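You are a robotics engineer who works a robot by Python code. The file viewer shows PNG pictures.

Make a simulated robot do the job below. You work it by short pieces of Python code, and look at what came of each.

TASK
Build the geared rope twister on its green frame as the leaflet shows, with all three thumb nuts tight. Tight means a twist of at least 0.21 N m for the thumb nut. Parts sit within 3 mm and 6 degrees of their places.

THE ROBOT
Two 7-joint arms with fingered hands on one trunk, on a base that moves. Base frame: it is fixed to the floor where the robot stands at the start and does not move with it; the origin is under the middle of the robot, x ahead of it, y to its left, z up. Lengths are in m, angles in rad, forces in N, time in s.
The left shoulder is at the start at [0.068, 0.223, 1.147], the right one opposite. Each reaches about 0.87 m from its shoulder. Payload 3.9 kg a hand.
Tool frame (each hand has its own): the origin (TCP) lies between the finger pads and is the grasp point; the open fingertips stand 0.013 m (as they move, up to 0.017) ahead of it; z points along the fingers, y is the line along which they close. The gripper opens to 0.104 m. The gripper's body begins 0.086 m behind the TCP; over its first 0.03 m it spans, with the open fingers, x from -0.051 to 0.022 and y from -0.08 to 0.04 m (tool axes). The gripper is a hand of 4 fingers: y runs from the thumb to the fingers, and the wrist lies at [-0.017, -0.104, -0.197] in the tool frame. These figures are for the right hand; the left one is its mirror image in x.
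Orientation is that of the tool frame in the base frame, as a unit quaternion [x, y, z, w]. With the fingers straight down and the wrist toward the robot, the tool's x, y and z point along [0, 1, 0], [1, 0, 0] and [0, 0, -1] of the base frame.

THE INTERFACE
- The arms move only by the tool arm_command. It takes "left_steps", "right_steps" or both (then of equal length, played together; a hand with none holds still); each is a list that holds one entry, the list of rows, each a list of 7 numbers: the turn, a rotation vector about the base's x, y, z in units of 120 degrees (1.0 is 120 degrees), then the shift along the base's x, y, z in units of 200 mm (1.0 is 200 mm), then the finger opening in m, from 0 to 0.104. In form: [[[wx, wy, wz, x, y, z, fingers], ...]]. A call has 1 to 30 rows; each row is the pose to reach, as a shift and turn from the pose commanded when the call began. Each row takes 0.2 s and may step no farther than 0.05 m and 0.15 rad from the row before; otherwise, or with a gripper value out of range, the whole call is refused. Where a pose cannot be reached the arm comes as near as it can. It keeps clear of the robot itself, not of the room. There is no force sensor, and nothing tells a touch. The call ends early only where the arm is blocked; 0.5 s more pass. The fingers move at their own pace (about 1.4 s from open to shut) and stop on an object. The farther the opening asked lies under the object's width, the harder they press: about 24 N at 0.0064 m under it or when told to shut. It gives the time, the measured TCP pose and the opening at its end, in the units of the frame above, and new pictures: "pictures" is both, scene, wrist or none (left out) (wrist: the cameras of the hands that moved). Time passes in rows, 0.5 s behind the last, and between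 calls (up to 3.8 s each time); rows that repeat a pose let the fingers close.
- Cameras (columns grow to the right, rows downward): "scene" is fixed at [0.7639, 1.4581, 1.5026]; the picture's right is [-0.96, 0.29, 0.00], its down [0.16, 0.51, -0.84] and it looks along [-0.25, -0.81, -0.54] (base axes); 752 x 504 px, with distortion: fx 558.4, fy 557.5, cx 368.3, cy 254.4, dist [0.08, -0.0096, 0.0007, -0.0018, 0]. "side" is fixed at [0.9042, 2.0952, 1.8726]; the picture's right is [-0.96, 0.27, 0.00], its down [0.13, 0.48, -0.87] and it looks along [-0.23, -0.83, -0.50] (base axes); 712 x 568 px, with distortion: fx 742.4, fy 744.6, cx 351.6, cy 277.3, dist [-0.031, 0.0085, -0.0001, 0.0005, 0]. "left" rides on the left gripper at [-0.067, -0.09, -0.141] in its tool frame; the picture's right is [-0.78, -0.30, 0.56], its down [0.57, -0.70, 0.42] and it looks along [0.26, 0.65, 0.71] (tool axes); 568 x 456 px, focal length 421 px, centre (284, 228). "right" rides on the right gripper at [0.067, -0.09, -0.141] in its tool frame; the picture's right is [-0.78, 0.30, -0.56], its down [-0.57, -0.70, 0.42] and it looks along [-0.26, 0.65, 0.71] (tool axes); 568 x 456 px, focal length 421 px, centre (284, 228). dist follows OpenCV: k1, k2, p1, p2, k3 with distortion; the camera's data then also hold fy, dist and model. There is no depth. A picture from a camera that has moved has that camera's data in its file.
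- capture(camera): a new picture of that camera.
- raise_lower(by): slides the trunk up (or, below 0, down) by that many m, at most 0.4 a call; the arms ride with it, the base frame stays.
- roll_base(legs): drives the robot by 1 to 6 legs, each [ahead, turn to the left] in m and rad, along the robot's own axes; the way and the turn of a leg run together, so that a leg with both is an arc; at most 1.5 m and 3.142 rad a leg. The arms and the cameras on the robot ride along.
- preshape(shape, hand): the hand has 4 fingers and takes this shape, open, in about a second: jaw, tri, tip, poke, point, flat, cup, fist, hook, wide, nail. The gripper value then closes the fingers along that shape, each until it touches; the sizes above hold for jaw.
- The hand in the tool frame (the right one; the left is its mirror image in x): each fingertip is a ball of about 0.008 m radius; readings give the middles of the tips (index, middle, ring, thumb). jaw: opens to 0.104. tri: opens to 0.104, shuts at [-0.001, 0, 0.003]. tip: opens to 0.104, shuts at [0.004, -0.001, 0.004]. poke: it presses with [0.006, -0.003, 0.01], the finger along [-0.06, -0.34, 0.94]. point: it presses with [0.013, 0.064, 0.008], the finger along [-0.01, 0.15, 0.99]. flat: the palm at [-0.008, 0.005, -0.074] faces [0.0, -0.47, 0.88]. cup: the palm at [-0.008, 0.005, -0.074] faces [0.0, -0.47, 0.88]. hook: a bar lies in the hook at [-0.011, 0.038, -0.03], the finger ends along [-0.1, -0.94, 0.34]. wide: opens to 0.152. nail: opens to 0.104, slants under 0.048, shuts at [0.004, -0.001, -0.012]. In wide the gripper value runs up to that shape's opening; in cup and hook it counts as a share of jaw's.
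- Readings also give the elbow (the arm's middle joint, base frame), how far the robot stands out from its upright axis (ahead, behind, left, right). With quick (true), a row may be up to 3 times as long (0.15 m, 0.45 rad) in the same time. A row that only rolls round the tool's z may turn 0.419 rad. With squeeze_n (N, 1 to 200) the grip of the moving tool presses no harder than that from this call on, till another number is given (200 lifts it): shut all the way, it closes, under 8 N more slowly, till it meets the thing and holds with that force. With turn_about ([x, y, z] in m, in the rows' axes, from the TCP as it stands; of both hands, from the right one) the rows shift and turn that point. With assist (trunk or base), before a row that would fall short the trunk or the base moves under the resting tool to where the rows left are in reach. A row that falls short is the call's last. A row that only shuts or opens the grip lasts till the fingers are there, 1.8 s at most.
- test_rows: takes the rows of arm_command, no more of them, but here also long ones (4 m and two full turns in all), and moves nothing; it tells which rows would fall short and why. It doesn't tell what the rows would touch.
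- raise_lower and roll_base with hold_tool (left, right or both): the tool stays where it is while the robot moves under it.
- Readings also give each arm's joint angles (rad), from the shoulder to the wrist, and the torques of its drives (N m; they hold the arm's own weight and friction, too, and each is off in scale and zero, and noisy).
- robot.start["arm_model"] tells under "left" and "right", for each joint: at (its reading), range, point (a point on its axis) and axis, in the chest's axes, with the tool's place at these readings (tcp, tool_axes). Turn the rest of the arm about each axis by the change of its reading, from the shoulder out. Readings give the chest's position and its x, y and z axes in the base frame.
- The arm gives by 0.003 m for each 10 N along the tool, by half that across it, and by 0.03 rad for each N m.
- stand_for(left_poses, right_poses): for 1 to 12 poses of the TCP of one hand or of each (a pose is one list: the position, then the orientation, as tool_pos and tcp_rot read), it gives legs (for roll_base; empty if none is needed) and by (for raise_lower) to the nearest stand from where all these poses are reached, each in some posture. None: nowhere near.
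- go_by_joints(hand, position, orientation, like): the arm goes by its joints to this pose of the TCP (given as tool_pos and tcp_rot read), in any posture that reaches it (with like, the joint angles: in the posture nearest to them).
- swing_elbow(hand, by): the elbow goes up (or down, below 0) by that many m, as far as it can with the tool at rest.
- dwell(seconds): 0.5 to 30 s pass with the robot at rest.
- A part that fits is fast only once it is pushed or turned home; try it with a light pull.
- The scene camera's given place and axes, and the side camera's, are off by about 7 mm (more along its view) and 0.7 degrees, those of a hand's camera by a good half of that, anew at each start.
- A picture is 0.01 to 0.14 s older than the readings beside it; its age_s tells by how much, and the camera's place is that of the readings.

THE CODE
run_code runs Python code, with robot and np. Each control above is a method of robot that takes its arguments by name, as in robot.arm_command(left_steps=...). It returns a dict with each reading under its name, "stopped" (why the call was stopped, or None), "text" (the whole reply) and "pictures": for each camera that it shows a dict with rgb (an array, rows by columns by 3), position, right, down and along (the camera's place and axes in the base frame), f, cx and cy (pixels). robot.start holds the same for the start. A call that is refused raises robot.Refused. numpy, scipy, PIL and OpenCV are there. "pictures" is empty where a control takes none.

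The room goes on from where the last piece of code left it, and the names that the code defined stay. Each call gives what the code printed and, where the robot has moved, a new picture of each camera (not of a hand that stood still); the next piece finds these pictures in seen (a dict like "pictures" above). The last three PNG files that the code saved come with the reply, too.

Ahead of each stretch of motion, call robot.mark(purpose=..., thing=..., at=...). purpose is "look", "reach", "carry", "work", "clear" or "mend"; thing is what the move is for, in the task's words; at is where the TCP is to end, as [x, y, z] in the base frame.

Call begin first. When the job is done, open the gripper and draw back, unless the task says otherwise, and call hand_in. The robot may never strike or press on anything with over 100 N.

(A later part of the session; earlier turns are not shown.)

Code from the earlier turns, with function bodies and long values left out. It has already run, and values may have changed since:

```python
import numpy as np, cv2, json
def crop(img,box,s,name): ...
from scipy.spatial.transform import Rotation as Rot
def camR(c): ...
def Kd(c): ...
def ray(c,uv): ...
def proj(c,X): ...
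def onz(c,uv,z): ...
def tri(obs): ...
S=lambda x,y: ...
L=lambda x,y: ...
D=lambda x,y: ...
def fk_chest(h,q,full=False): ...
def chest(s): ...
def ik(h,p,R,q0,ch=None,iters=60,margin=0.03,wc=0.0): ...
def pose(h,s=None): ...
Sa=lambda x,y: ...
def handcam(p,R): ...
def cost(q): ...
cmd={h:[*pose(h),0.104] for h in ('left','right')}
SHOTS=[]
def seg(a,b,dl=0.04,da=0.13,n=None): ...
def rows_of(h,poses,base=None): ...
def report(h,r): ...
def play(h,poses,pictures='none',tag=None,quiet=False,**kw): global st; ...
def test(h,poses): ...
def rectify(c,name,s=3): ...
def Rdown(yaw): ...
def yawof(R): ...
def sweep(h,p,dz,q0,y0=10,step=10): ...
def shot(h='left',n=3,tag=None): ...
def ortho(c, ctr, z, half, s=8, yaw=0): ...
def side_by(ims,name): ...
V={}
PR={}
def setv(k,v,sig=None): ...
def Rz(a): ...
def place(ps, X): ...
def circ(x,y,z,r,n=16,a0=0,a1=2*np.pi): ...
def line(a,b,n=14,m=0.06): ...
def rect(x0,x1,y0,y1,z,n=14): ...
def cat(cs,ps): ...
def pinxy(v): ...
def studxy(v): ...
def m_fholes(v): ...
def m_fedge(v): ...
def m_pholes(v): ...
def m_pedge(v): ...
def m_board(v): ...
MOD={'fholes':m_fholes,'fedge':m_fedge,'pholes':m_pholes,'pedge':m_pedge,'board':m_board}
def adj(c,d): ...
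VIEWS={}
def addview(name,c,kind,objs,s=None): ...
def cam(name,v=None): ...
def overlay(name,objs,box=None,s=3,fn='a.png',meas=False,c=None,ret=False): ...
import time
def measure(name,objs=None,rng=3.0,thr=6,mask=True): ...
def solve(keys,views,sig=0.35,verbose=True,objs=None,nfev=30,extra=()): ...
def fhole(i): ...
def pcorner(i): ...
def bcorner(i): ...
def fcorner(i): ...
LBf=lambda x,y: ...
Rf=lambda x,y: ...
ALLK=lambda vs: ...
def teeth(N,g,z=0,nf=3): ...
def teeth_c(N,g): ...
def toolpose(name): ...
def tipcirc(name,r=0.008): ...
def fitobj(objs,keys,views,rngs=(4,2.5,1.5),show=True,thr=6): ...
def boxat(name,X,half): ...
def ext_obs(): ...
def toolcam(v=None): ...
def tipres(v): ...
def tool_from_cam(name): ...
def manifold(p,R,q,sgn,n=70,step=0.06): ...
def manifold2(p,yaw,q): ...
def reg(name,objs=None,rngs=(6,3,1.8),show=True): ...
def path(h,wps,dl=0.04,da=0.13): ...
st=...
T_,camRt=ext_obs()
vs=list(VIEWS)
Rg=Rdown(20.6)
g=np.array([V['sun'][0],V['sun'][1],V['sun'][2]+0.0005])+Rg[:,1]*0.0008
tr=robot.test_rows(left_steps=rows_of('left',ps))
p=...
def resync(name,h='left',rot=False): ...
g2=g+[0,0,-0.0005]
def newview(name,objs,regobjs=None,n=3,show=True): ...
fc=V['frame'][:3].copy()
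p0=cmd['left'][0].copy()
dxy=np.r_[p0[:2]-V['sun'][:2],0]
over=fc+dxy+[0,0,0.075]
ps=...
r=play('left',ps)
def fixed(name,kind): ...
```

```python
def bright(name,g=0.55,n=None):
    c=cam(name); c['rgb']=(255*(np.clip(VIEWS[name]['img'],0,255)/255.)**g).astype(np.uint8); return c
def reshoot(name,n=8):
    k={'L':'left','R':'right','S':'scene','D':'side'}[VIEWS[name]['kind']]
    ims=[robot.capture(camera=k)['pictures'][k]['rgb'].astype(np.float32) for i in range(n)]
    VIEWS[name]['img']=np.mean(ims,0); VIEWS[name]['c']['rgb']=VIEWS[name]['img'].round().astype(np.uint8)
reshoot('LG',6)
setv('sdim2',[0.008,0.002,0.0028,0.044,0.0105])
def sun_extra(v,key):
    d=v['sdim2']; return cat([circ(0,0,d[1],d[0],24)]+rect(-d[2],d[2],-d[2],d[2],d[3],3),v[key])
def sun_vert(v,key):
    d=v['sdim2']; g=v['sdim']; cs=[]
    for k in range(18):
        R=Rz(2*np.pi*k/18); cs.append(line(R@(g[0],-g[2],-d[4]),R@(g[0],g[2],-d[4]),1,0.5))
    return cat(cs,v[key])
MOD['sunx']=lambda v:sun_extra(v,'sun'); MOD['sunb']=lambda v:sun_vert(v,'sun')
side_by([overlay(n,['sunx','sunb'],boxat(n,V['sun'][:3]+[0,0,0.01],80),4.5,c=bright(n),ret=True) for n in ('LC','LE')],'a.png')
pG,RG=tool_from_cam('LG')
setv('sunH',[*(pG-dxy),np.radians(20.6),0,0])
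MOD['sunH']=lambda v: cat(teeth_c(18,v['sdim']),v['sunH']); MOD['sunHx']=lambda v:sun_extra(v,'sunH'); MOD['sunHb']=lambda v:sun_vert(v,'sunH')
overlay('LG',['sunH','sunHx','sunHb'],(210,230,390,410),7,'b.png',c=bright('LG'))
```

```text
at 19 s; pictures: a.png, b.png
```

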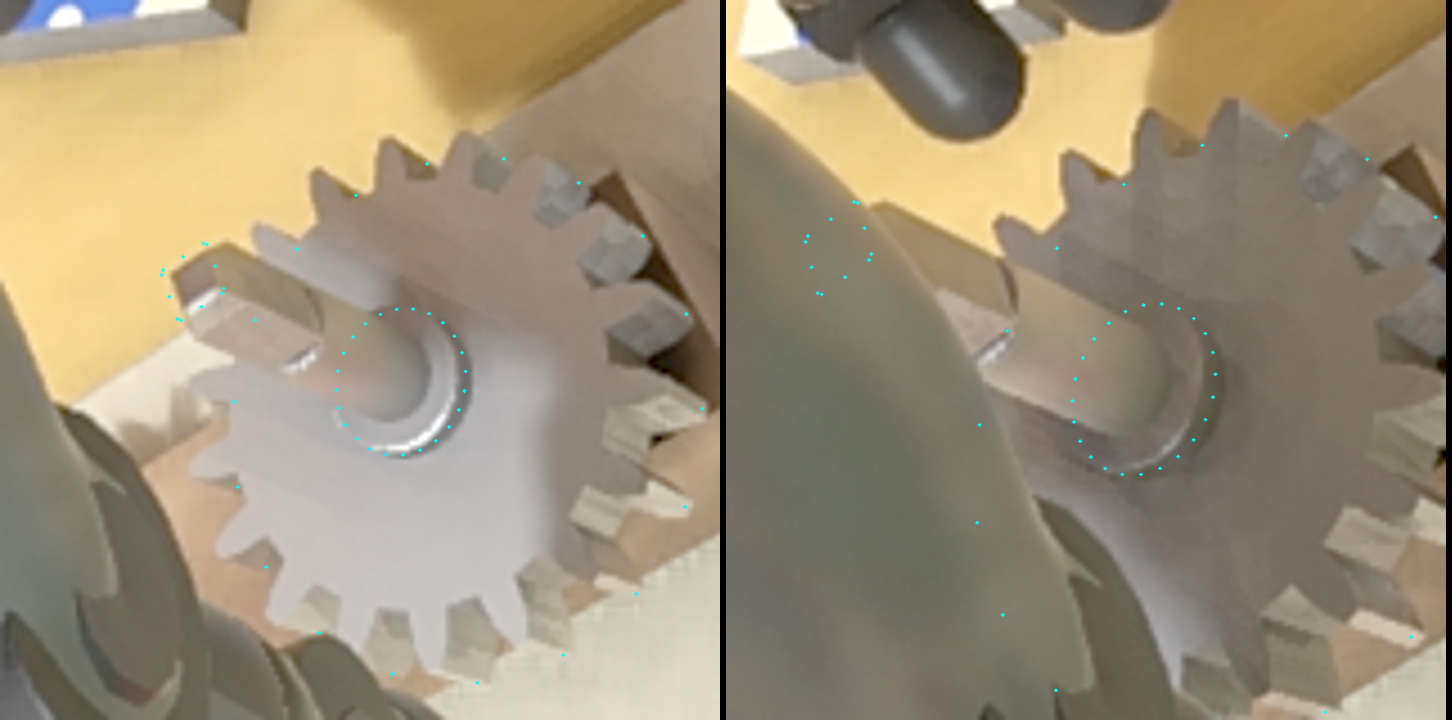

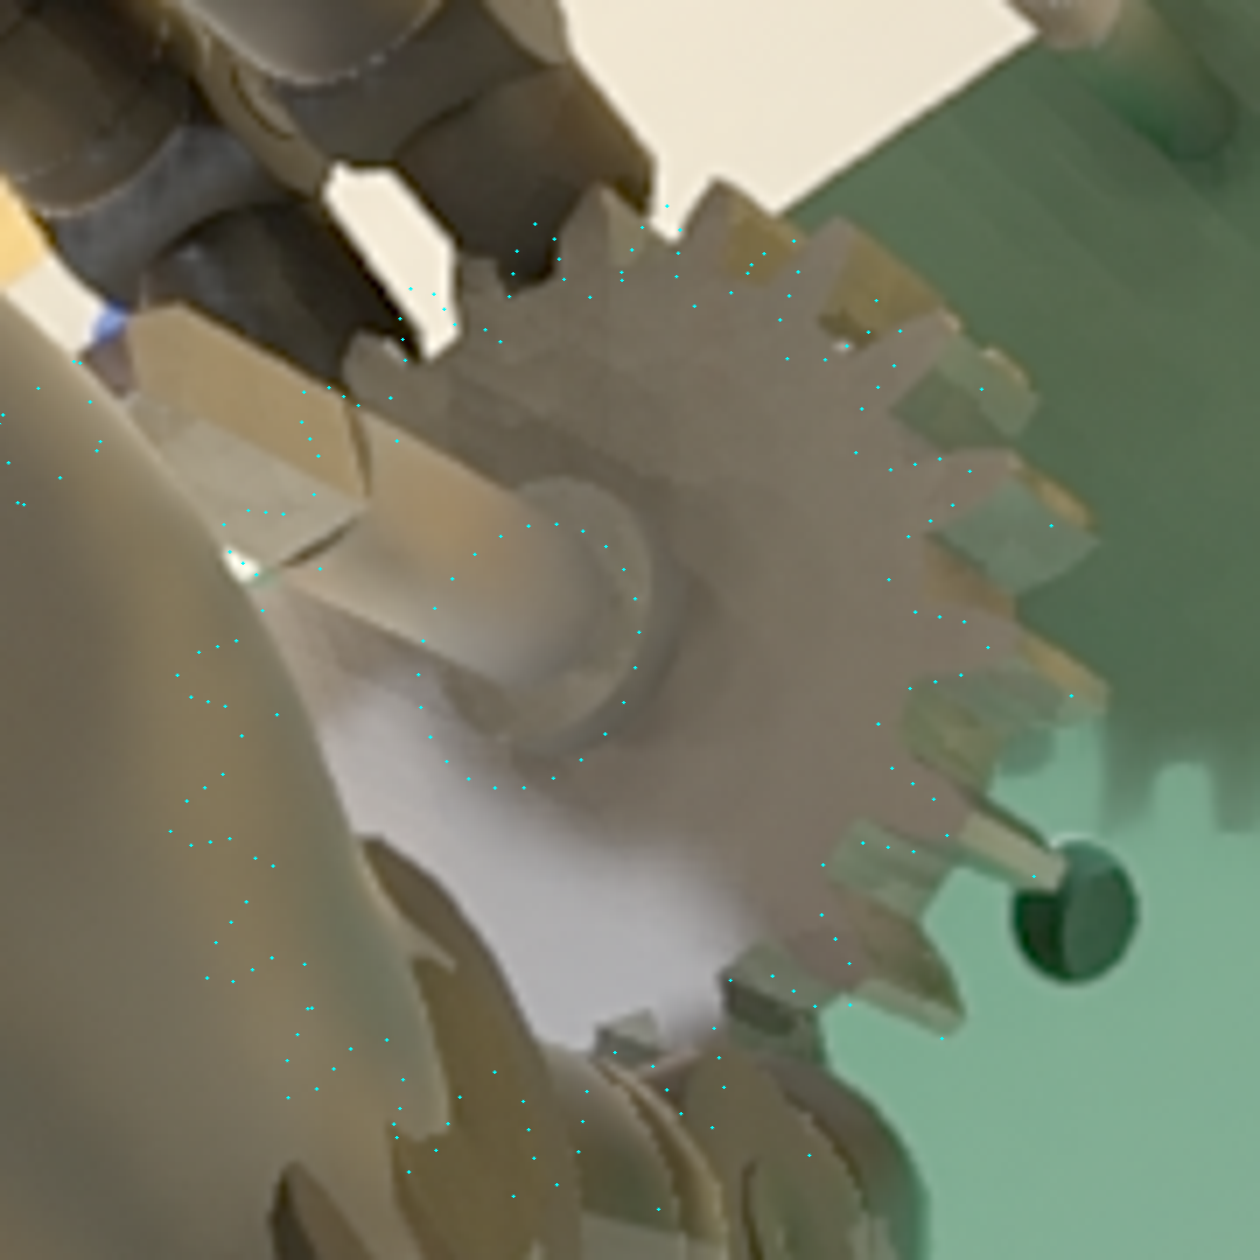

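```python
def px(box,s): return lambda x,y:np.array([box[0]+(x+.5)/s-.5,box[1]+(y+.5)/s-.5])
def tipinit(name,key,N,dimk,uvs,k0uv=None,first=None):
    tips=lambda v: place(v[key],[Rz(2*np.pi*k/N)@(v[dimk][0],0,0) for k in range(N)])
    u=proj(cam(name),tips(V)); k0=np.linalg.norm(u-(k0uv if k0uv is not None else uvs[0]),axis=1).argmin()
    ids=[(k0-i)%N for i in range(len(uvs))]   # clockwise in the picture
    VIEWS[name]['pts'][key+'_t']=(lambda v:tips(v)[ids],np.array(uvs),0.7)
    solve([key],[name],objs=[key+'_t'],verbose=True)
f=px((210,230),7)
PR['sunH']=(V['sunH'].copy(),np.array([.01,.01,.003,.3,.06,.06]))
tipinit('LG','sunH',18,'sdim',[f(602,187),f(717,180),f(842,226),f(940,312),f(1008,455),f(1014,635),f(965,823),f(855,990)],f(545,230))
VIEWS['LG']['img']=255*(VIEWS['LG']['img']/255.)**0.55
m=np.zeros((456,568),np.uint8); cv2.fillPoly(m,[np.array([(0,195),(150,132),(245,160),(275,230),(215,270),(240,305),(262,348),(290,378),(325,378),(345,400),(345,456),(0,456)])],1); VIEWS['LG']['mask']=m
fitobj(['sunH'],['sunH'],['LG'],rngs=(2,1.5),thr=3)
V['sdim2']=np.array([0.008,0.002,0.0028,0.0425,0.0105])
overlay('LG',['sunH','sunHx','sunHb'],(210,230,390,410),7,'b.png',c=bright('LG',1))
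for n in ('S1','D1'): V['d_'+n]=np.zeros(6)
side_by([overlay(n,[MOD['sunH'](V)[0][6::8],'sunHb','sunHx','fholes'],boxat(n,over-[0,0,0.02],30),12,c=bright(n,0.7),ret=True) for n in ('S1','D1')],'a.png')
```

```text
LG/sunH_t:16,0.59
   sunH [580.32 265.05 947.14 302.8  -42.14  20.73] +- [ 0.61  0.64  1.29  7.35 21.33 16.45]
LG/sunH:87,0.34
   sunH [580.93 265.7  946.77 294.07   8.04   9.41] +- [0.26 0.34 0.57 2.94 6.36 7.14]
at 19 s; pictures: b.png, a.png
```

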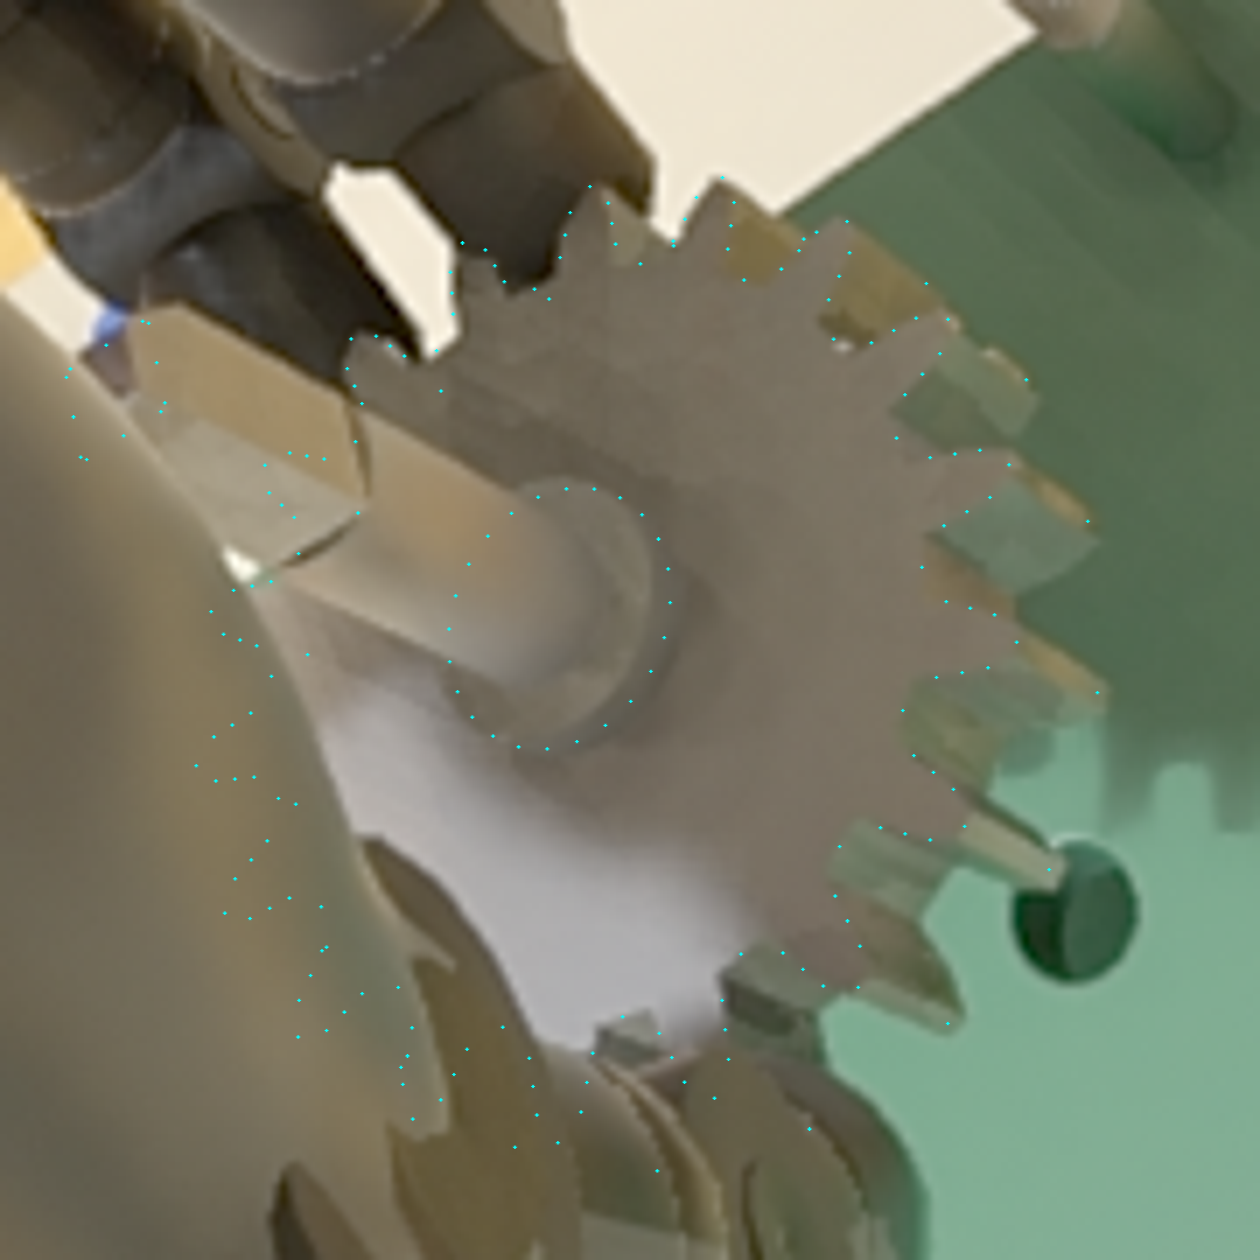

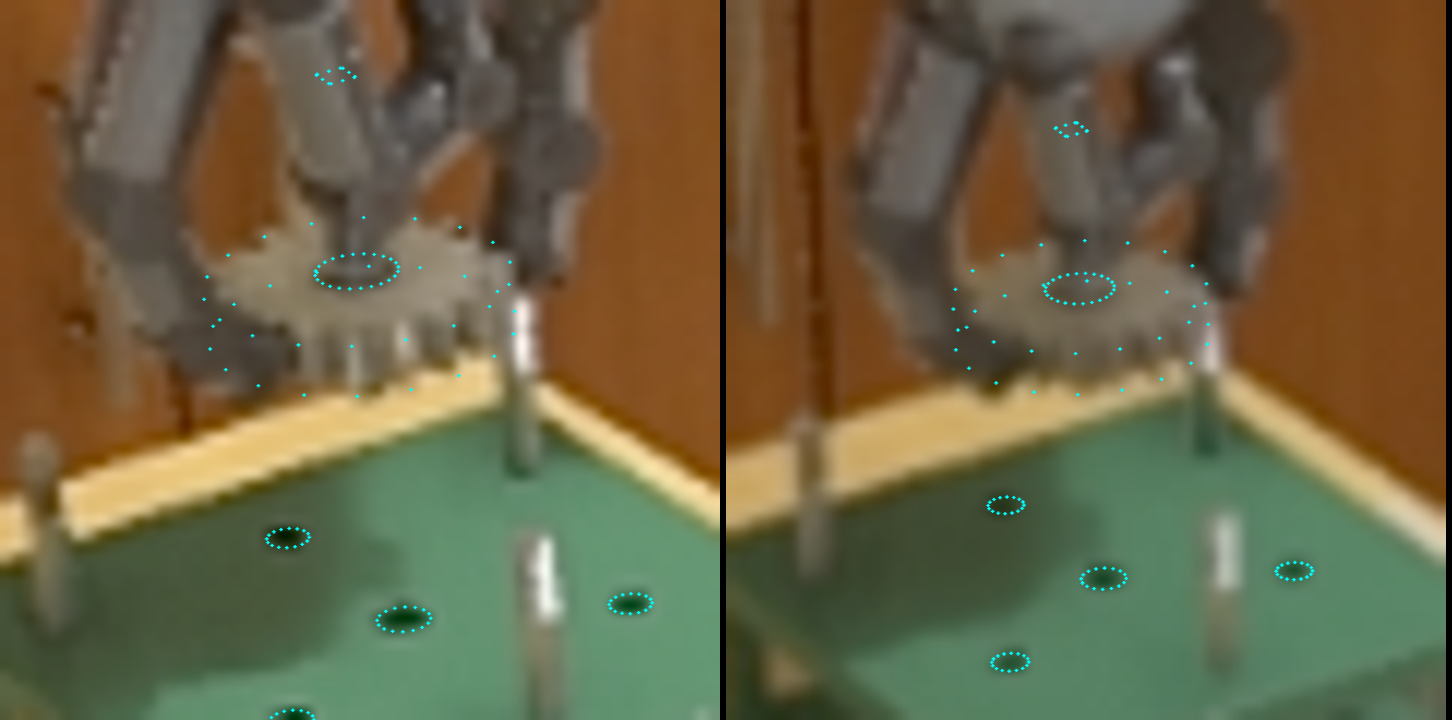

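```python
setv('stud',[0.039,0.0033]); 
MOD['studs']=lambda v: cat([circ(x,y,v['stud'][0],v['stud'][1],12) for x,y in studxy(v)],v['frame'])
def occlude(name,objs,hulls,grow=4):
    w=VIEWS[name]; c=cam(name); H,W=w['img'].shape[:2]; m=np.zeros((H,W),np.uint8)
    for X in hulls:
        u=proj(c,X); cv2.fillConvexPoly(m,cv2.convexHull(np.clip(u,-2000,2000).astype(np.int32)),1)
    m=cv2.dilate(m,np.ones((2*grow+1,)*2,np.uint8))
    for o in objs:
        ui=np.clip(proj(c,MOD[o](V)[0]).round(),0,[W-1,H-1]).astype(int); w.setdefault('use',{})[o]=m[ui[:,1],ui[:,0]]==0
def cyl(ps,r,z0,z1): return place(ps,np.vstack([circ(0,0,z0,r,24)[0],circ(0,0,z1,r,24)[0]]))
def studhulls(r=0.004): return [cyl(np.r_[place(V['frame'],[(x,y,0)])[0],0],r,0,0.039) for x,y in studxy(V)]
GRIPMASK=m.copy()
occlude('LG',['fholes','fedge','board'],[cyl(V['sunH'],0.03,-0.0105,0)]+studhulls())
VIEWS['LG']['objs']=['fholes','fedge','board']
def fit_joint(name,scene,part,key,thr=3,rngs=(2.5,1.5)):
    fitobj(scene+part,['d_'+name,key],[name],rngs=rngs,thr=thr)
reg('LG'); fitobj(['studs'],['stud'],['LG','LD','LA'],rngs=(3,2))
fitobj(['sunH'],['sunH'],['LG'],rngs=(2,1.5),thr=3)
overlay('LG',['fholes','fedge','board','studs','sunH'],(200,30,568,456),2.6,'a.png',c=bright('LG',1))
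print('offset',(V['sunH'][:3]-V['frame'][:3])*1000)
```

```text
LG/fholes:33,0.39 LG/fedge:29,0.29 LG/board:64,0.14
   d_LG [ 0.52  1.5  -0.57 -0.61  0.76  0.68] +- [0.31 0.24 0.22 0.65 0.93 1.14]
LG/studs:22,1.08 LD/studs:24,0.78 LA/studs:23,0.78
   stud [39.61  3.36] +- [0.19 0.08]
LG/sunH:86,0.35
   sunH [580.59 265.57 947.07 294.75  10.87   7.49] +- [0.25 0.34 0.56 2.85 6.25 7.05]
offset [ 2.108  -2.0262 73.7971]
at 19 s; pictures: a.png
```

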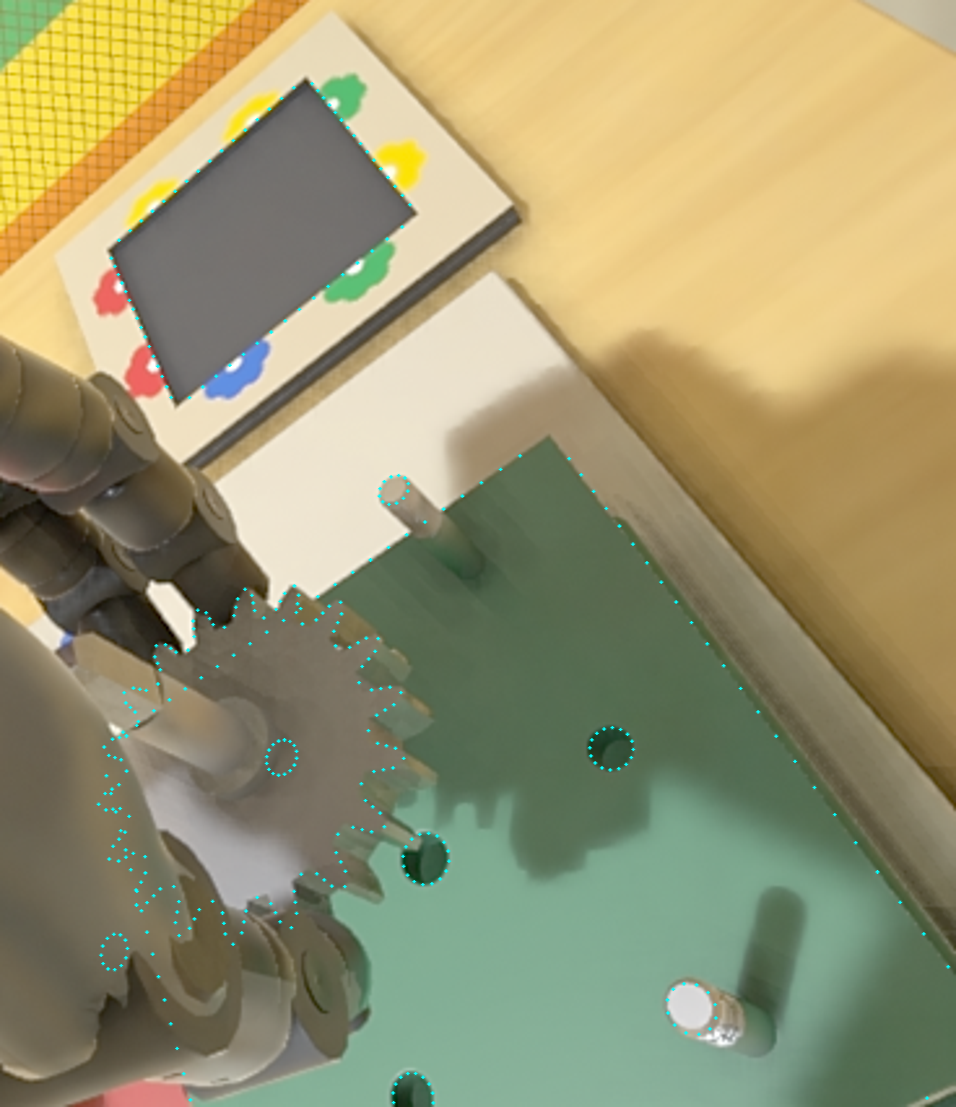

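```python
pG,RG=tool_from_cam('LG')
def toolpts(name,X): p,R=tool_from_cam(name); return p+np.atleast_2d(X)@R.T
f=px(boxat('S1',over-[0,0,0.02],30),12)
for uv in [(365,272),(335,185),(440,110),(330,60),(240,350),(130,215)]:
    o,r_=ray(cam('S1'),f(*uv))
    out=[]
    for xt in (0.011,0.032):
        t=(xt-(o-pG)@RG[:,0])/(r_@RG[:,0]); out.append((RG.T@(o+t*r_-pG)*1000).round(1))
    print(uv,out)
side_by([overlay(n,[toolpts('LG',st['left_fingertips'])],boxat(n,over+[0,0,0.03],40),9,c=bright(n,0.7),ret=True) for n in ('S1','D1')],'a.png')
```

```text
(365, 272) [array([11. ,  6.8, -6.8]), array([ 32. ,  18.6, -17.7])]
(335, 185) [array([ 11. ,  11.5, -26.1]), array([ 32. ,  23.2, -36.6])]
(440, 110) [array([ 11. , -12.5, -34.9]), array([ 32. ,  -0.3, -45.2])]
(330, 60) [array([ 11. ,  10.1, -51. ]), array([ 32. ,  21.9, -61. ])]
(240, 350) [array([11. , 35.1,  1.2]), array([32. , 46.3, -9.8])]
(130, 215) [array([ 11. ,  54.8, -32. ]), array([ 32. ,  65.7, -42.4])]
at 19 s; pictures: a.png
```

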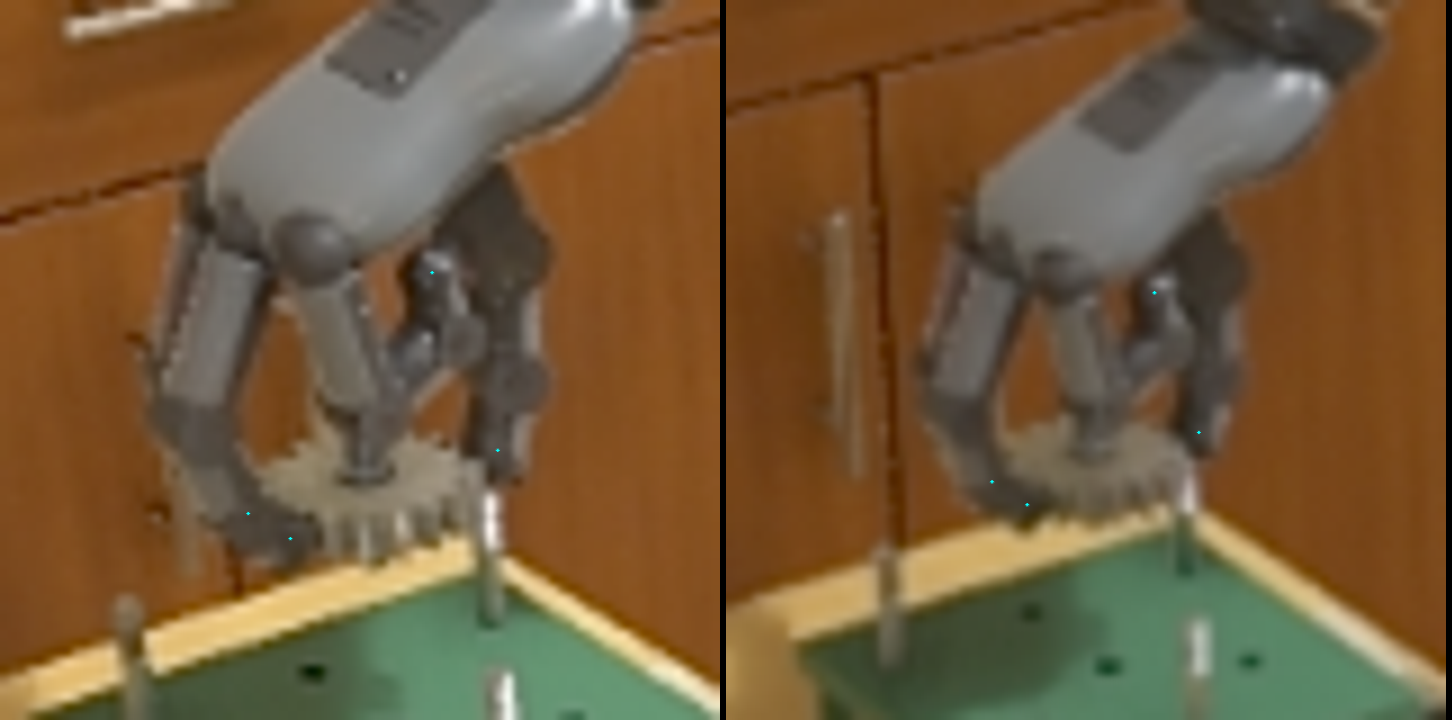

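```python
def Rof(ps):
    R=Rz(ps[3]); return Rot.from_rotvec([ps[4],ps[5],0]).as_matrix()@R if len(ps)>4 else R
def psof(p,R):
    z=R[:,2]; ax=np.cross([0,0,1.],z); s=np.linalg.norm(ax); rv=ax/(s+1e-12)*np.arcsin(min(s,1))
    R2=Rot.from_rotvec(-rv).as_matrix()@R; return np.array([*p,np.arctan2(R2[1,0],R2[0,0]),rv[0],rv[1]])
HELD={}
def hold(name,key):
    p,R=tool_from_cam(name); HELD[key]=(R.T@(V[key][:3]-p),R.T@Rof(V[key])); print('in hand',HELD[key][0]*1000)
def predict(name,key,sig=(.001,.001,.0005,.03,.015,.015)):
    p,R=tool_from_cam(name); t,Q=HELD[key]; setv(key,psof(p+R@t,R@Q),sig)
def aim(name,key,pos,yaw=None,level=1.0):
    # commanded pose that brings the held part from where it is seen to pos, yaw, upright
    ps=V[key]; dR=Rz(0 if yaw is None else (yaw-ps[3]+np.pi)%(2*np.pi)-np.pi)@Rot.from_rotvec([-ps[4]*level,-ps[5]*level,0]).as_matrix()
    p,R=tool_from_cam(name); pn=np.array(pos)+dR@(p-ps[:3])
    return cmd['left'][0]+(pn-p),dR@cmd['left'][1]
hold('LG','sunH')
fyaw=V['frame'][3]+np.pi
p1,R1=aim('LG','sunH',fc+[0,0,0.029],fyaw,level=0.7)
r=play('left',path('left',[(p1+[0,0,0.012],R1,0,2),(p1,R1,0,1)]))
def look(name,key,part,scene,hull,mask=None,n=6,show=True,sig=(.001,.001,.0005,.03,.015,.015),extra_hulls=()):
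    ims=[robot.capture(camera='left')['pictures']['left'] for i in range(n)]
    c=dict(ims[-1]); img=np.mean([i['rgb'].astype(np.float32) for i in ims],0); c['rgb']=img.round().astype(np.uint8)
    SHOTS.append(dict(h='left',pic=c,s=st,tag=name)); addview(name,c,'L',scene,st); w=VIEWS[name]; w['img']=(255*(img/255.)**0.6).astype(np.float32)
    if mask is not None: w['mask']=mask
    if key: predict(name,key,sig)
    occlude(name,[s_ for s_ in scene if s_!='studs'],([hull(V[key])] if key else [])+studhulls()+list(extra_hulls))
    if 'studs' in scene: occlude(name,['studs'],([hull(V[key])] if key else []))
    if scene: reg(name,scene,show=show)
    p,R=tool_from_cam(name); print(name,'tool',p*1000,'err',(p-cmd['left'][0])*1000,'rot',Rot.from_matrix(R@cmd['left'][1].T).as_rotvec())
    if key:
        predict(name,key,sig); pr=V[key].copy()
        if part: fitobj(part,[key],[name],rngs=(3,2,1.5),thr=3,show=show); print('  slip',(V[key]-pr)*1000)
sunhull=lambda ps: cyl(ps,0.03,-0.0105,0)
look('LH','sunH',['sunH'],['fholes','fedge','board','studs'],sunhull,GRIPMASK)
print('offset',(V['sunH'][:3]-V['frame'][:3])*1000)
overlay('LH',['fholes','fedge','board','studs','sunH'],(200,30,568,456),2.6,'a.png',c=bright('LH',1))
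fixed('S2','S')
overlay('S2',[MOD['sunH'](V)[0][6::8],'sunHb','fholes'],boxat('S2',fc+[0,0,0.03],36),14,'b.png',c=bright('S2',0.7))
```

```text
in hand [-2.2873  0.7907  0.9586]
t=20.5 left pos [0.5763 0.2691 0.9029] err [-0.714  -0.7239 -0.5575] rot err [ 0.0008 -0.0044  0.0016] gap 0.0497 stopped None
   q [ 0.353  0.714 -0.365  2.054  0.293 -1.662  1.014] tau [13.2   4.55  8.23  5.89 -1.38  0.56  0.  ] chest [0.0001, 0.0, 1.1469]
LH/fholes:16,0.46 LH/fedge:41,0.49 LH/board:64,0.14 LH/studs:21,1.26
   d_LH [ 0.29  0.27  0.57 -1.11  1.6  -0.22] +- [0.21 0.17 0.21 0.57 0.82 1.09]
LH tool [575.6329 268.8    902.7886] err [-1.3812 -1.0239 -0.669 ] rot [ 0.0024 -0.004   0.0024]
LH/sunH:86,0.24
   sunH [577.16 266.78 902.22 358.93   3.47   5.61] +- [0.15 0.21 0.34 2.43 5.33 5.48]
  slip [-0.1305 -0.245   0.3694  5.1579  5.1254  2.7354]
offset [-1.3178 -0.8178 28.9469]
at 20 s; pictures: scene, left, side, a.png, b.png
```

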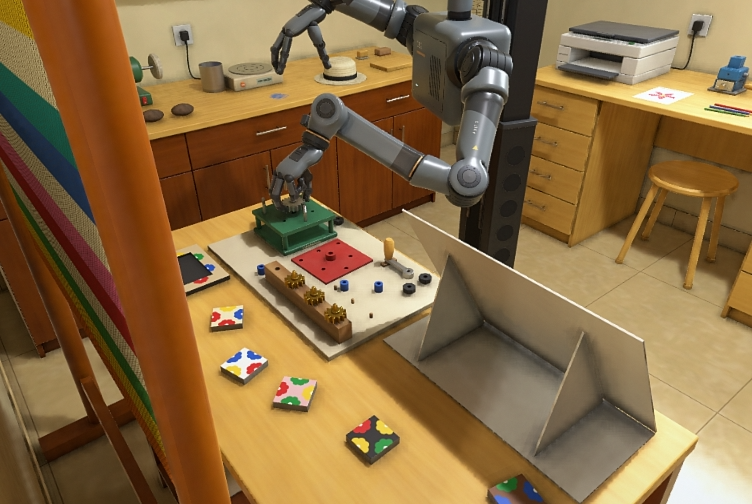

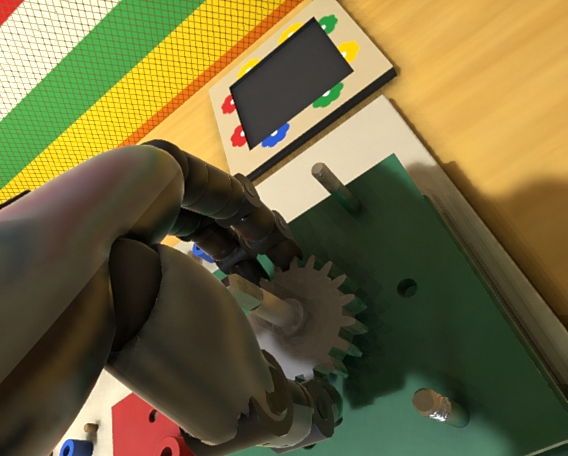

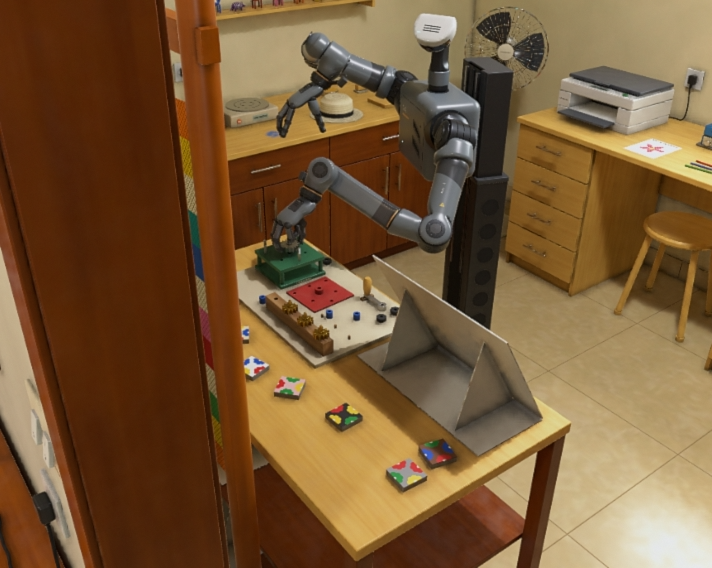

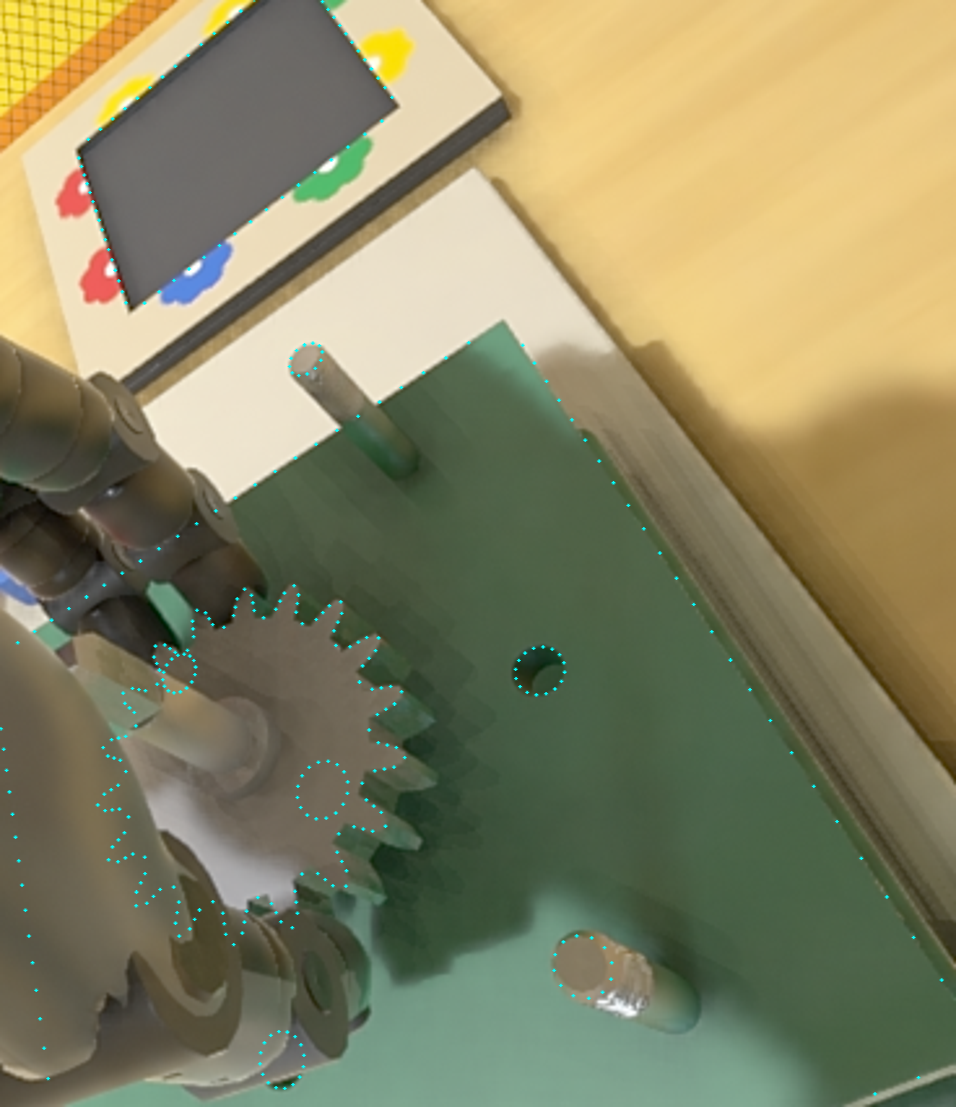

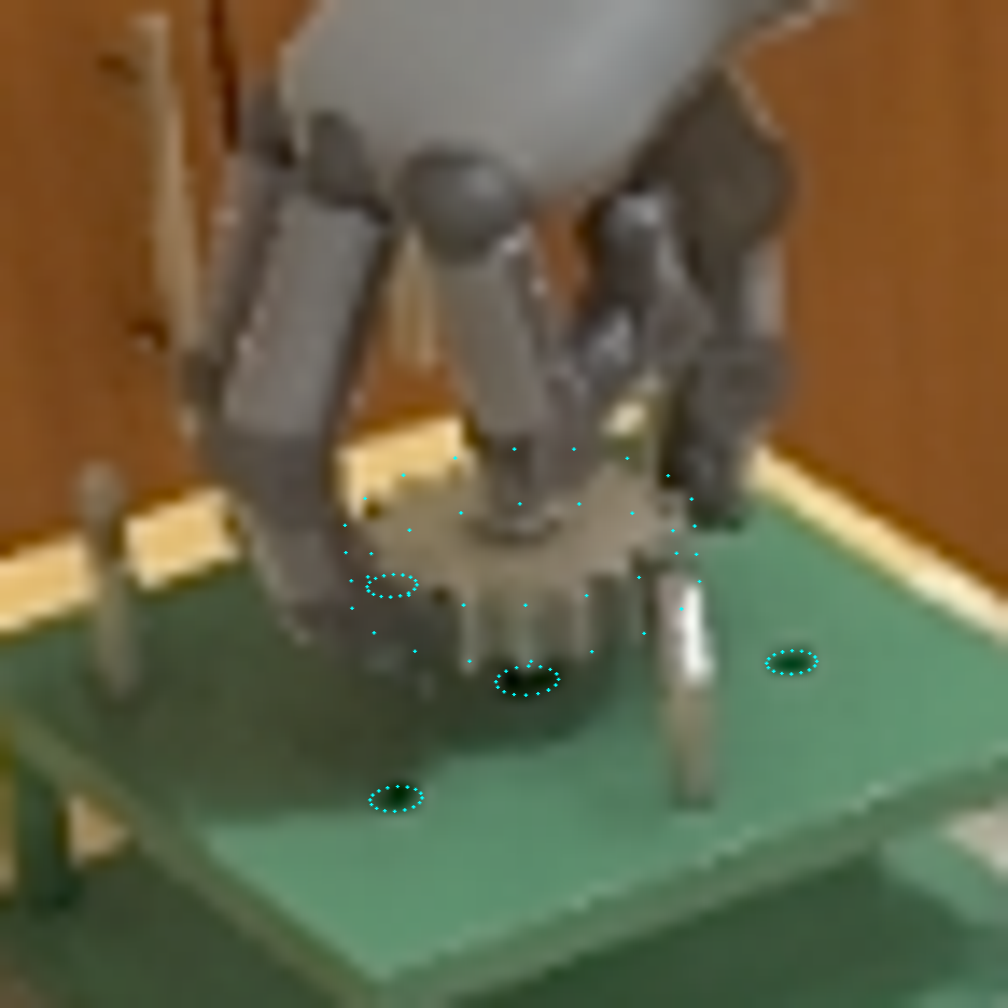

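```python
for n in ('LG','LH'): VIEWS[n]['img']=VIEWS[n]['c']['rgb'].astype(np.float32)
setv('stud',[0.0395,0.0033]); setv('sxy',[0.054,0.040,0.054])
MOD['studs']=lambda v: cat([circ(x,y,v['stud'][0],v['stud'][1],12) for x,y in [(v['sxy'][0],v['sxy'][1]),(-v['sxy'][0],v['sxy'][1]),(0,-v['sxy'][2])]],v['frame'])
def m_studside(v,name):
    c=VIEWS[name]['c']['position']; Xs=[];Ts=[]
    for x,y in [(v['sxy'][0],v['sxy'][1]),(-v['sxy'][0],v['sxy'][1]),(0,-v['sxy'][2])]:
        b=place(v['frame'],[(x,y,0)])[0]; d=(b-c)[:2]; D_=np.linalg.norm(d); d=d/D_; r=v['stud2'][0]
        for sg in (1,-1):
            o=r*(sg*np.array([-d[1],d[0]])*np.sqrt(1-(r/D_)**2)-d*r/D_)
            for z in np.linspace(0.012,0.035,6): Xs.append(b+[o[0],o[1],z]);Ts.append([0,0,1.])
    return np.array(Xs),np.array(Ts)
setv('stud2',[0.004])
def addstudside(n):
    MOD['ss_'+n]=(lambda nn:(lambda v:m_studside(v,nn)))(n); return 'ss_'+n
for n in ('L0','LA','LD','LG','LH','R0'):
    o=addstudside(n); measure(n,[o],rng=2.5,thr=3); VIEWS[n]['meas'].pop('studs',None)
for n in ('LG','LH'): measure(n,['fholes','fedge','board'],rng=2,thr=3); measure(n,['studs'],rng=2,thr=3); VIEWS[n]['meas'].pop('sunH',None); VIEWS[n]['pts']={}
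vs=['L0','LA','LB','R0','S0','D0','LC','LD','LE','LG','LH']
t=time.time()
T_,camRt=ext_obs(); camt=T_.mean(0); print(camt)
solve(ALLK(vs)+['sun','sdim','stud','stud2','sxy'],vs,extra=[tipres],nfev=5); print(time.time()-t)
fc=V['frame'][:3].copy()
predict('LH','sunH'); fitobj(['sunH'],['sunH'],['LH'],rngs=(2.5,2,1.5),thr=2)
print('offset',(V['sunH'][:3]-V['frame'][:3])*1000)
```

```text
[-0.0683 -0.0902 -0.1393]
L0/fholes:64,0.21 L0/fedge:64,0.12 L0/pholes:96,0.46 L0/pedge:80,0.37 L0/board:64,0.14 L0/sun:136,0.20 L0/ss_L0:21,2.68 LA/fholes:64,0.10 LA/fedge:61,0.16 LA/pholes:96,0.43 LA/pedge:72,0.18 LA/board:64,0.12 LA/sun:136,0.17 LA/ss_LA:23,0.36 LB/pholes:16,0.77 LB/pedge:11,0.20 LB/board:60,0.11 LB/sun:139,0.21 R0/fholes:16,0.40 R0/fedge:37,0.13 R0/board:64,0.12 R0/ss_R0:18,0.62 S0/fholes:62,0.24 S0/pholes:96,0.20 S0/hc:2,0.21 S0/h1:2,0.11 S0/h2:2,0.04 S0/h3:2,0.20 D0/pholes:94,0.23 D0/hc:2,0.17 D0/h1:2,0.06 D0/h2:2,0.18 D0/h3:2,0.15 LC/board:35,0.15 LC/sun:121,0.20 LD/fholes:64,0.15 LD/fedge:66,0.15 LD/pholes:96,0.48 LD/pedge:77,0.24 LD/board:62,0.14 LD/sun:100,0.16 LD/ss_LD:21,0.62 LE/board:29,0.09 LE/sun:69,0.32 LG/fholes:33,0.31 LG/fedge:29,0.18 LG/board:64,0.09 LG/ss_LG:22,0.44 LG/studs:24,0.16 LH/fholes:16,0.43 LH/fedge:44,0.38 LH/board:64,0.10 LH/ss_LH:24,0.33 LH/studs:24,0.36
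   frame [  579.19   268.02   872.57 -2790.62] +- [0.99 0.71 1.51 1.99]
   fdim [71.87 45.    5.31  4.37] +- [0.08 0.02 0.07 0.04]
   plate [  526.12   407.63   816.18 -2718.46] +- [0.92 0.71 1.5  2.05]
   pdim [68.54 59.92 67.94 54.2  39.97 54.41  4.56  4.4 ] +- [0.09 0.13 0.14 0.1  0.12 0.17 0.05 0.06]
   board [857.72 346.54 813.31 361.56] +- [1.11 0.86 1.58 2.3 ]
   bdim [58.5  58.57] +- [0.14 0.1 ]
   extL [-2.44 -4.58 -1.6  -1.36  3.08 -5.42] +- [0.73 0.97 1.49 1.58 1.38 1.65]
   extR [ 0.28  0.24  1.35 -5.45  0.93  7.7 ] +- [1.74 1.39 1.84 2.72 3.08 3.14]
   extS [ -0.05  -1.28   3.43  -0.3   -4.13 -13.43] +- [5.05 4.81 4.58 3.78 4.03 3.21]
   extD [ 0.01  2.81 -3.25  2.95 -1.15  6.3 ] +- [6.33 6.08 8.   3.04 3.14 4.55]
   d_L0 [ 0.34  0.31  0.27  0.66 -0.29 -0.11] +- [0.46 0.4  0.41 0.92 1.07 0.93]
   d_LA [ 0.57 -0.01 -0.61  1.86 -1.21 -1.66] +- [0.38 0.4  0.3  0.94 1.03 0.89]
   d_LB [-0.32 -0.51 -0.13 -0.07 -0.76 -0.61] +- [0.36 0.36 0.33 1.06 1.25 0.99]
   d_R0 [ 0.01  0.01  0.03 -0.45  0.08  0.63] +- [0.59 0.59 0.59 1.93 1.93 1.93]
   d_LC [-0.48 -1.39  0.6  -1.75  0.71  0.3 ] +- [0.38 0.39 0.37 1.28 1.38 1.06]
   d_LD [ 0.06  0.44 -0.11 -0.71  0.76  0.52] +- [0.38 0.4  0.31 0.96 1.02 0.89]
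   d_LE [-0.22  0.59 -0.28  0.55  0.12  1.21] +- [0.36 0.37 0.38 1.35 1.41 1.06]
   d_LG [ 0.33  0.82 -0.38 -0.5  -0.46  0.53] +- [0.36 0.37 0.33 0.99 1.11 1.24]
   d_LH [ 0.15 -0.57  0.63 -0.71  0.2  -0.62] +- [0.36 0.38 0.34 0.97 1.16 1.23]
   sun [653.62 458.88 860.5  360.77] +- [0.89 0.69 1.49 2.21]
   sdim [29.61 23.41  1.15  2.46] +- [0.07 0.06 0.06 0.06]
   stud [40.2   3.02] +- [0.18 0.04]
   stud2 [3.81] +- [0.04]
   sxy [53.95 39.98 54.1 ] +- [0.09 0.08 0.18]
9.688692331314087
LH/sunH:88,0.27
   sunH [577.65 266.93 901.94 360.16  -0.31   9.38] +- [0.15 0.21 0.34 2.42 5.63 5.41]
offset [-1.534  -1.0873 29.363 ]
at 20 s; pictures: none, as the robot has not moved
```

```python
V['sxy']=np.array([0.054,0.040,0.054]); fyaw=V['frame'][3]+np.pi
hold('LH','sunH')
def look(name,key,part,scene,hull=None,mask=None,n=6,show=True,sig=(.001,.001,.0005,.03,.015,.015),extra_hulls=(),rngs=(3,2,1.5)):
    ims=[robot.capture(camera='left')['pictures']['left'] for i in range(n)]
    c=dict(ims[-1]); img=np.mean([i['rgb'].astype(np.float32) for i in ims],0); c['rgb']=img.round().astype(np.uint8)
    SHOTS.append(dict(h='left',pic=c,s=st,tag=name)); addview(name,c,'L',scene,st); w=VIEWS[name]; w['img']=img
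    if mask is not None: w['mask']=mask
    if key: predict(name,key,sig)
    scene=[addstudside(name) if s_=='ss' else s_ for s_ in scene]; w['objs']=scene
    hl=([hull(V[key])] if key else [])+list(extra_hulls)
    occlude(name,[s_ for s_ in scene if s_!='studs' and s_[:3]!='ss_'],hl+studhulls())
    occlude(name,[s_ for s_ in scene if s_=='studs' or s_[:3]=='ss_'],hl)
    if scene: fitobj(scene,['d_'+name],[name],(6,3,1.8),show,thr=3)
    p,R=tool_from_cam(name); print(name,'tool',p*1000,'err',(p-cmd['left'][0])*1000,'rot',Rot.from_matrix(R@cmd['left'][1].T).as_rotvec())
    if key:
        predict(name,key,sig); pr=V[key].copy()
        if part: fitobj(part,[key],[name],rngs=rngs,thr=2,show=show); print('  slip',(V[key]-pr)*1000)
FS=['fholes','fedge','board','studs','ss']
p1,R1=aim('LH','sunH',fc+[0,0,0.023],fyaw,level=0.5)
r=play('left',path('left',[(p1+[0,0,0.003],R1,0,1),(p1,R1,0,1)]))
look('LI','sunH',['sunH'],FS,sunhull,GRIPMASK); print('offset',(V['sunH'][:3]-V['frame'][:3])*1000)
```

```text
in hand [-2.3974  0.673   0.979 ]
t=21.3 left pos [0.577  0.2702 0.8961] err [-1.5613 -0.7256 -0.9874] rot err [-0.0027  0.0025  0.0007] gap 0.0494 stopped None
   q [ 0.342  0.716 -0.367  2.046  0.293 -1.639  1.004] tau [13.49  4.69  8.    5.36 -1.6   0.64  0.08] chest [-0.0001, -0.0001, 1.1469]
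LI/fholes:16,0.42 LI/fedge:35,0.32 LI/board:64,0.12 LI/studs:23,0.37 LI/ss_LI:24,0.65
   d_LI [-0.01 -0.92 -0.12 -0.8   0.95  0.11] +- [0.16 0.14 0.14 0.52 0.72 0.98]
LI tool [577.3189 270.5359 896.8821] err [-1.2424 -0.3897 -0.2052] rot [0.002  0.0027 0.0017]
LI/sunH:88,0.23
   sunH [579.05 268.32 895.95 362.35  -2.64  10.04] +- [0.15 0.21 0.34 2.31 5.53 5.39]
  slip [ 0.1596 -0.2779  0.0273 11.4633 -3.392  -0.6466]
offset [-0.135   0.297  23.3802]
at 21 s; pictures: scene, left, side
```

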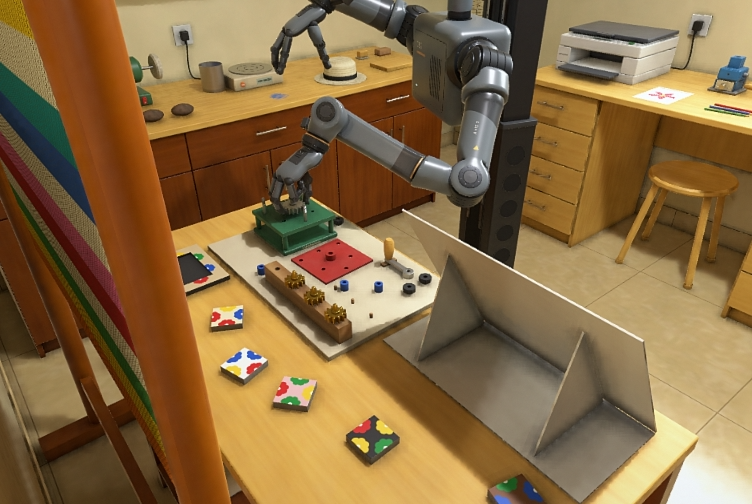

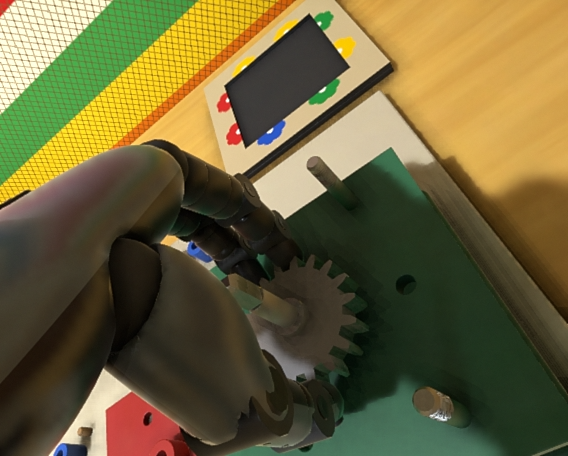

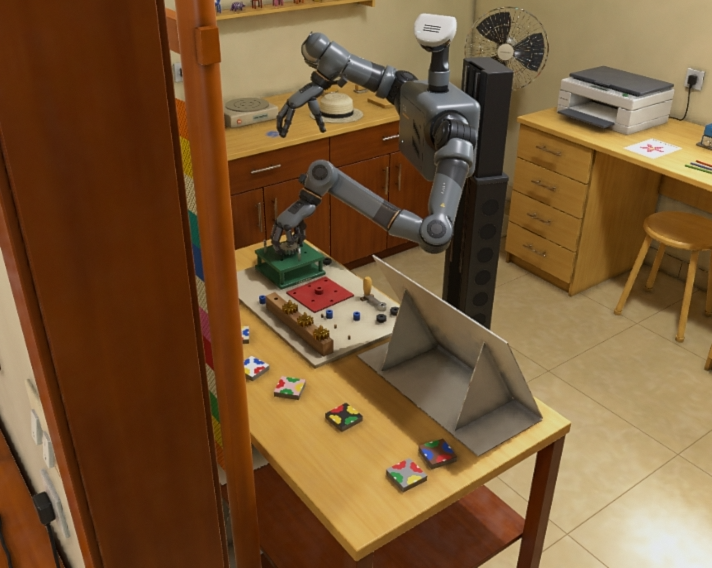

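```python
hold('LI','sunH')
p1,R1=aim('LI','sunH',fc+[0,0,0.0135],None,level=0)
r=play('left',path('left',[(p1,R1,0,4)]))
look('LJ','sunH',['sunH'],FS,sunhull,GRIPMASK,sig=(.001,.001,.003,.03,.03,.03)); print('offset',(V['sunH'][:3]-V['frame'][:3])*1000, r['left_fingertips'])
overlay('LJ',['fholes','fedge','studs','sunH'],(200,130,568,456),3,'a.png',c=bright('LJ',0.6))
```

```text
in hand [-2.716   0.7098  0.9544]
t=22.7 left pos [0.5775 0.2721 0.8876] err [-1.1962  1.4714  0.3928] rot err [-0.001   0.0014  0.0008] gap 0.0479 stopped None
   q [ 0.332  0.712 -0.375  2.033  0.281 -1.614  1.007] tau [13.19  4.35  7.56  6.01 -1.22  0.79  0.07] chest [-0.0002, 0.0002, 1.1469]
LJ/fholes:16,0.45 LJ/fedge:33,0.32 LJ/board:64,0.16 LJ/studs:24,0.37 LJ/ss_LJ:23,0.44
   d_LJ [ 0.61 -0.03 -0.69 -2.4   0.92 -0.33] +- [0.15 0.13 0.14 0.51 0.7  0.98]
LJ tool [577.802  271.5377 887.8899] err [-0.8943  0.9091  0.6827] rot [0.0015 0.0015 0.0024]
LJ/sunH:66,0.67
   sunH [578.6  267.18 889.52 376.79   2.93  58.57] +- [0.32 0.47 0.75 3.05 8.68 9.2 ]
  slip [-0.934  -2.1352  2.554  13.8031  5.9862 49.7361]
offset [-0.5834 -0.8356 16.945 ] [[-0.0102, 0.032, 0.0045], [0.0108, 0.0307, 0.0027], [0.0306, -0.0038, -0.0651], [0.0007, -0.0337, 0.0023]]
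at 23 s; pictures: scene, left, side, a.png
```

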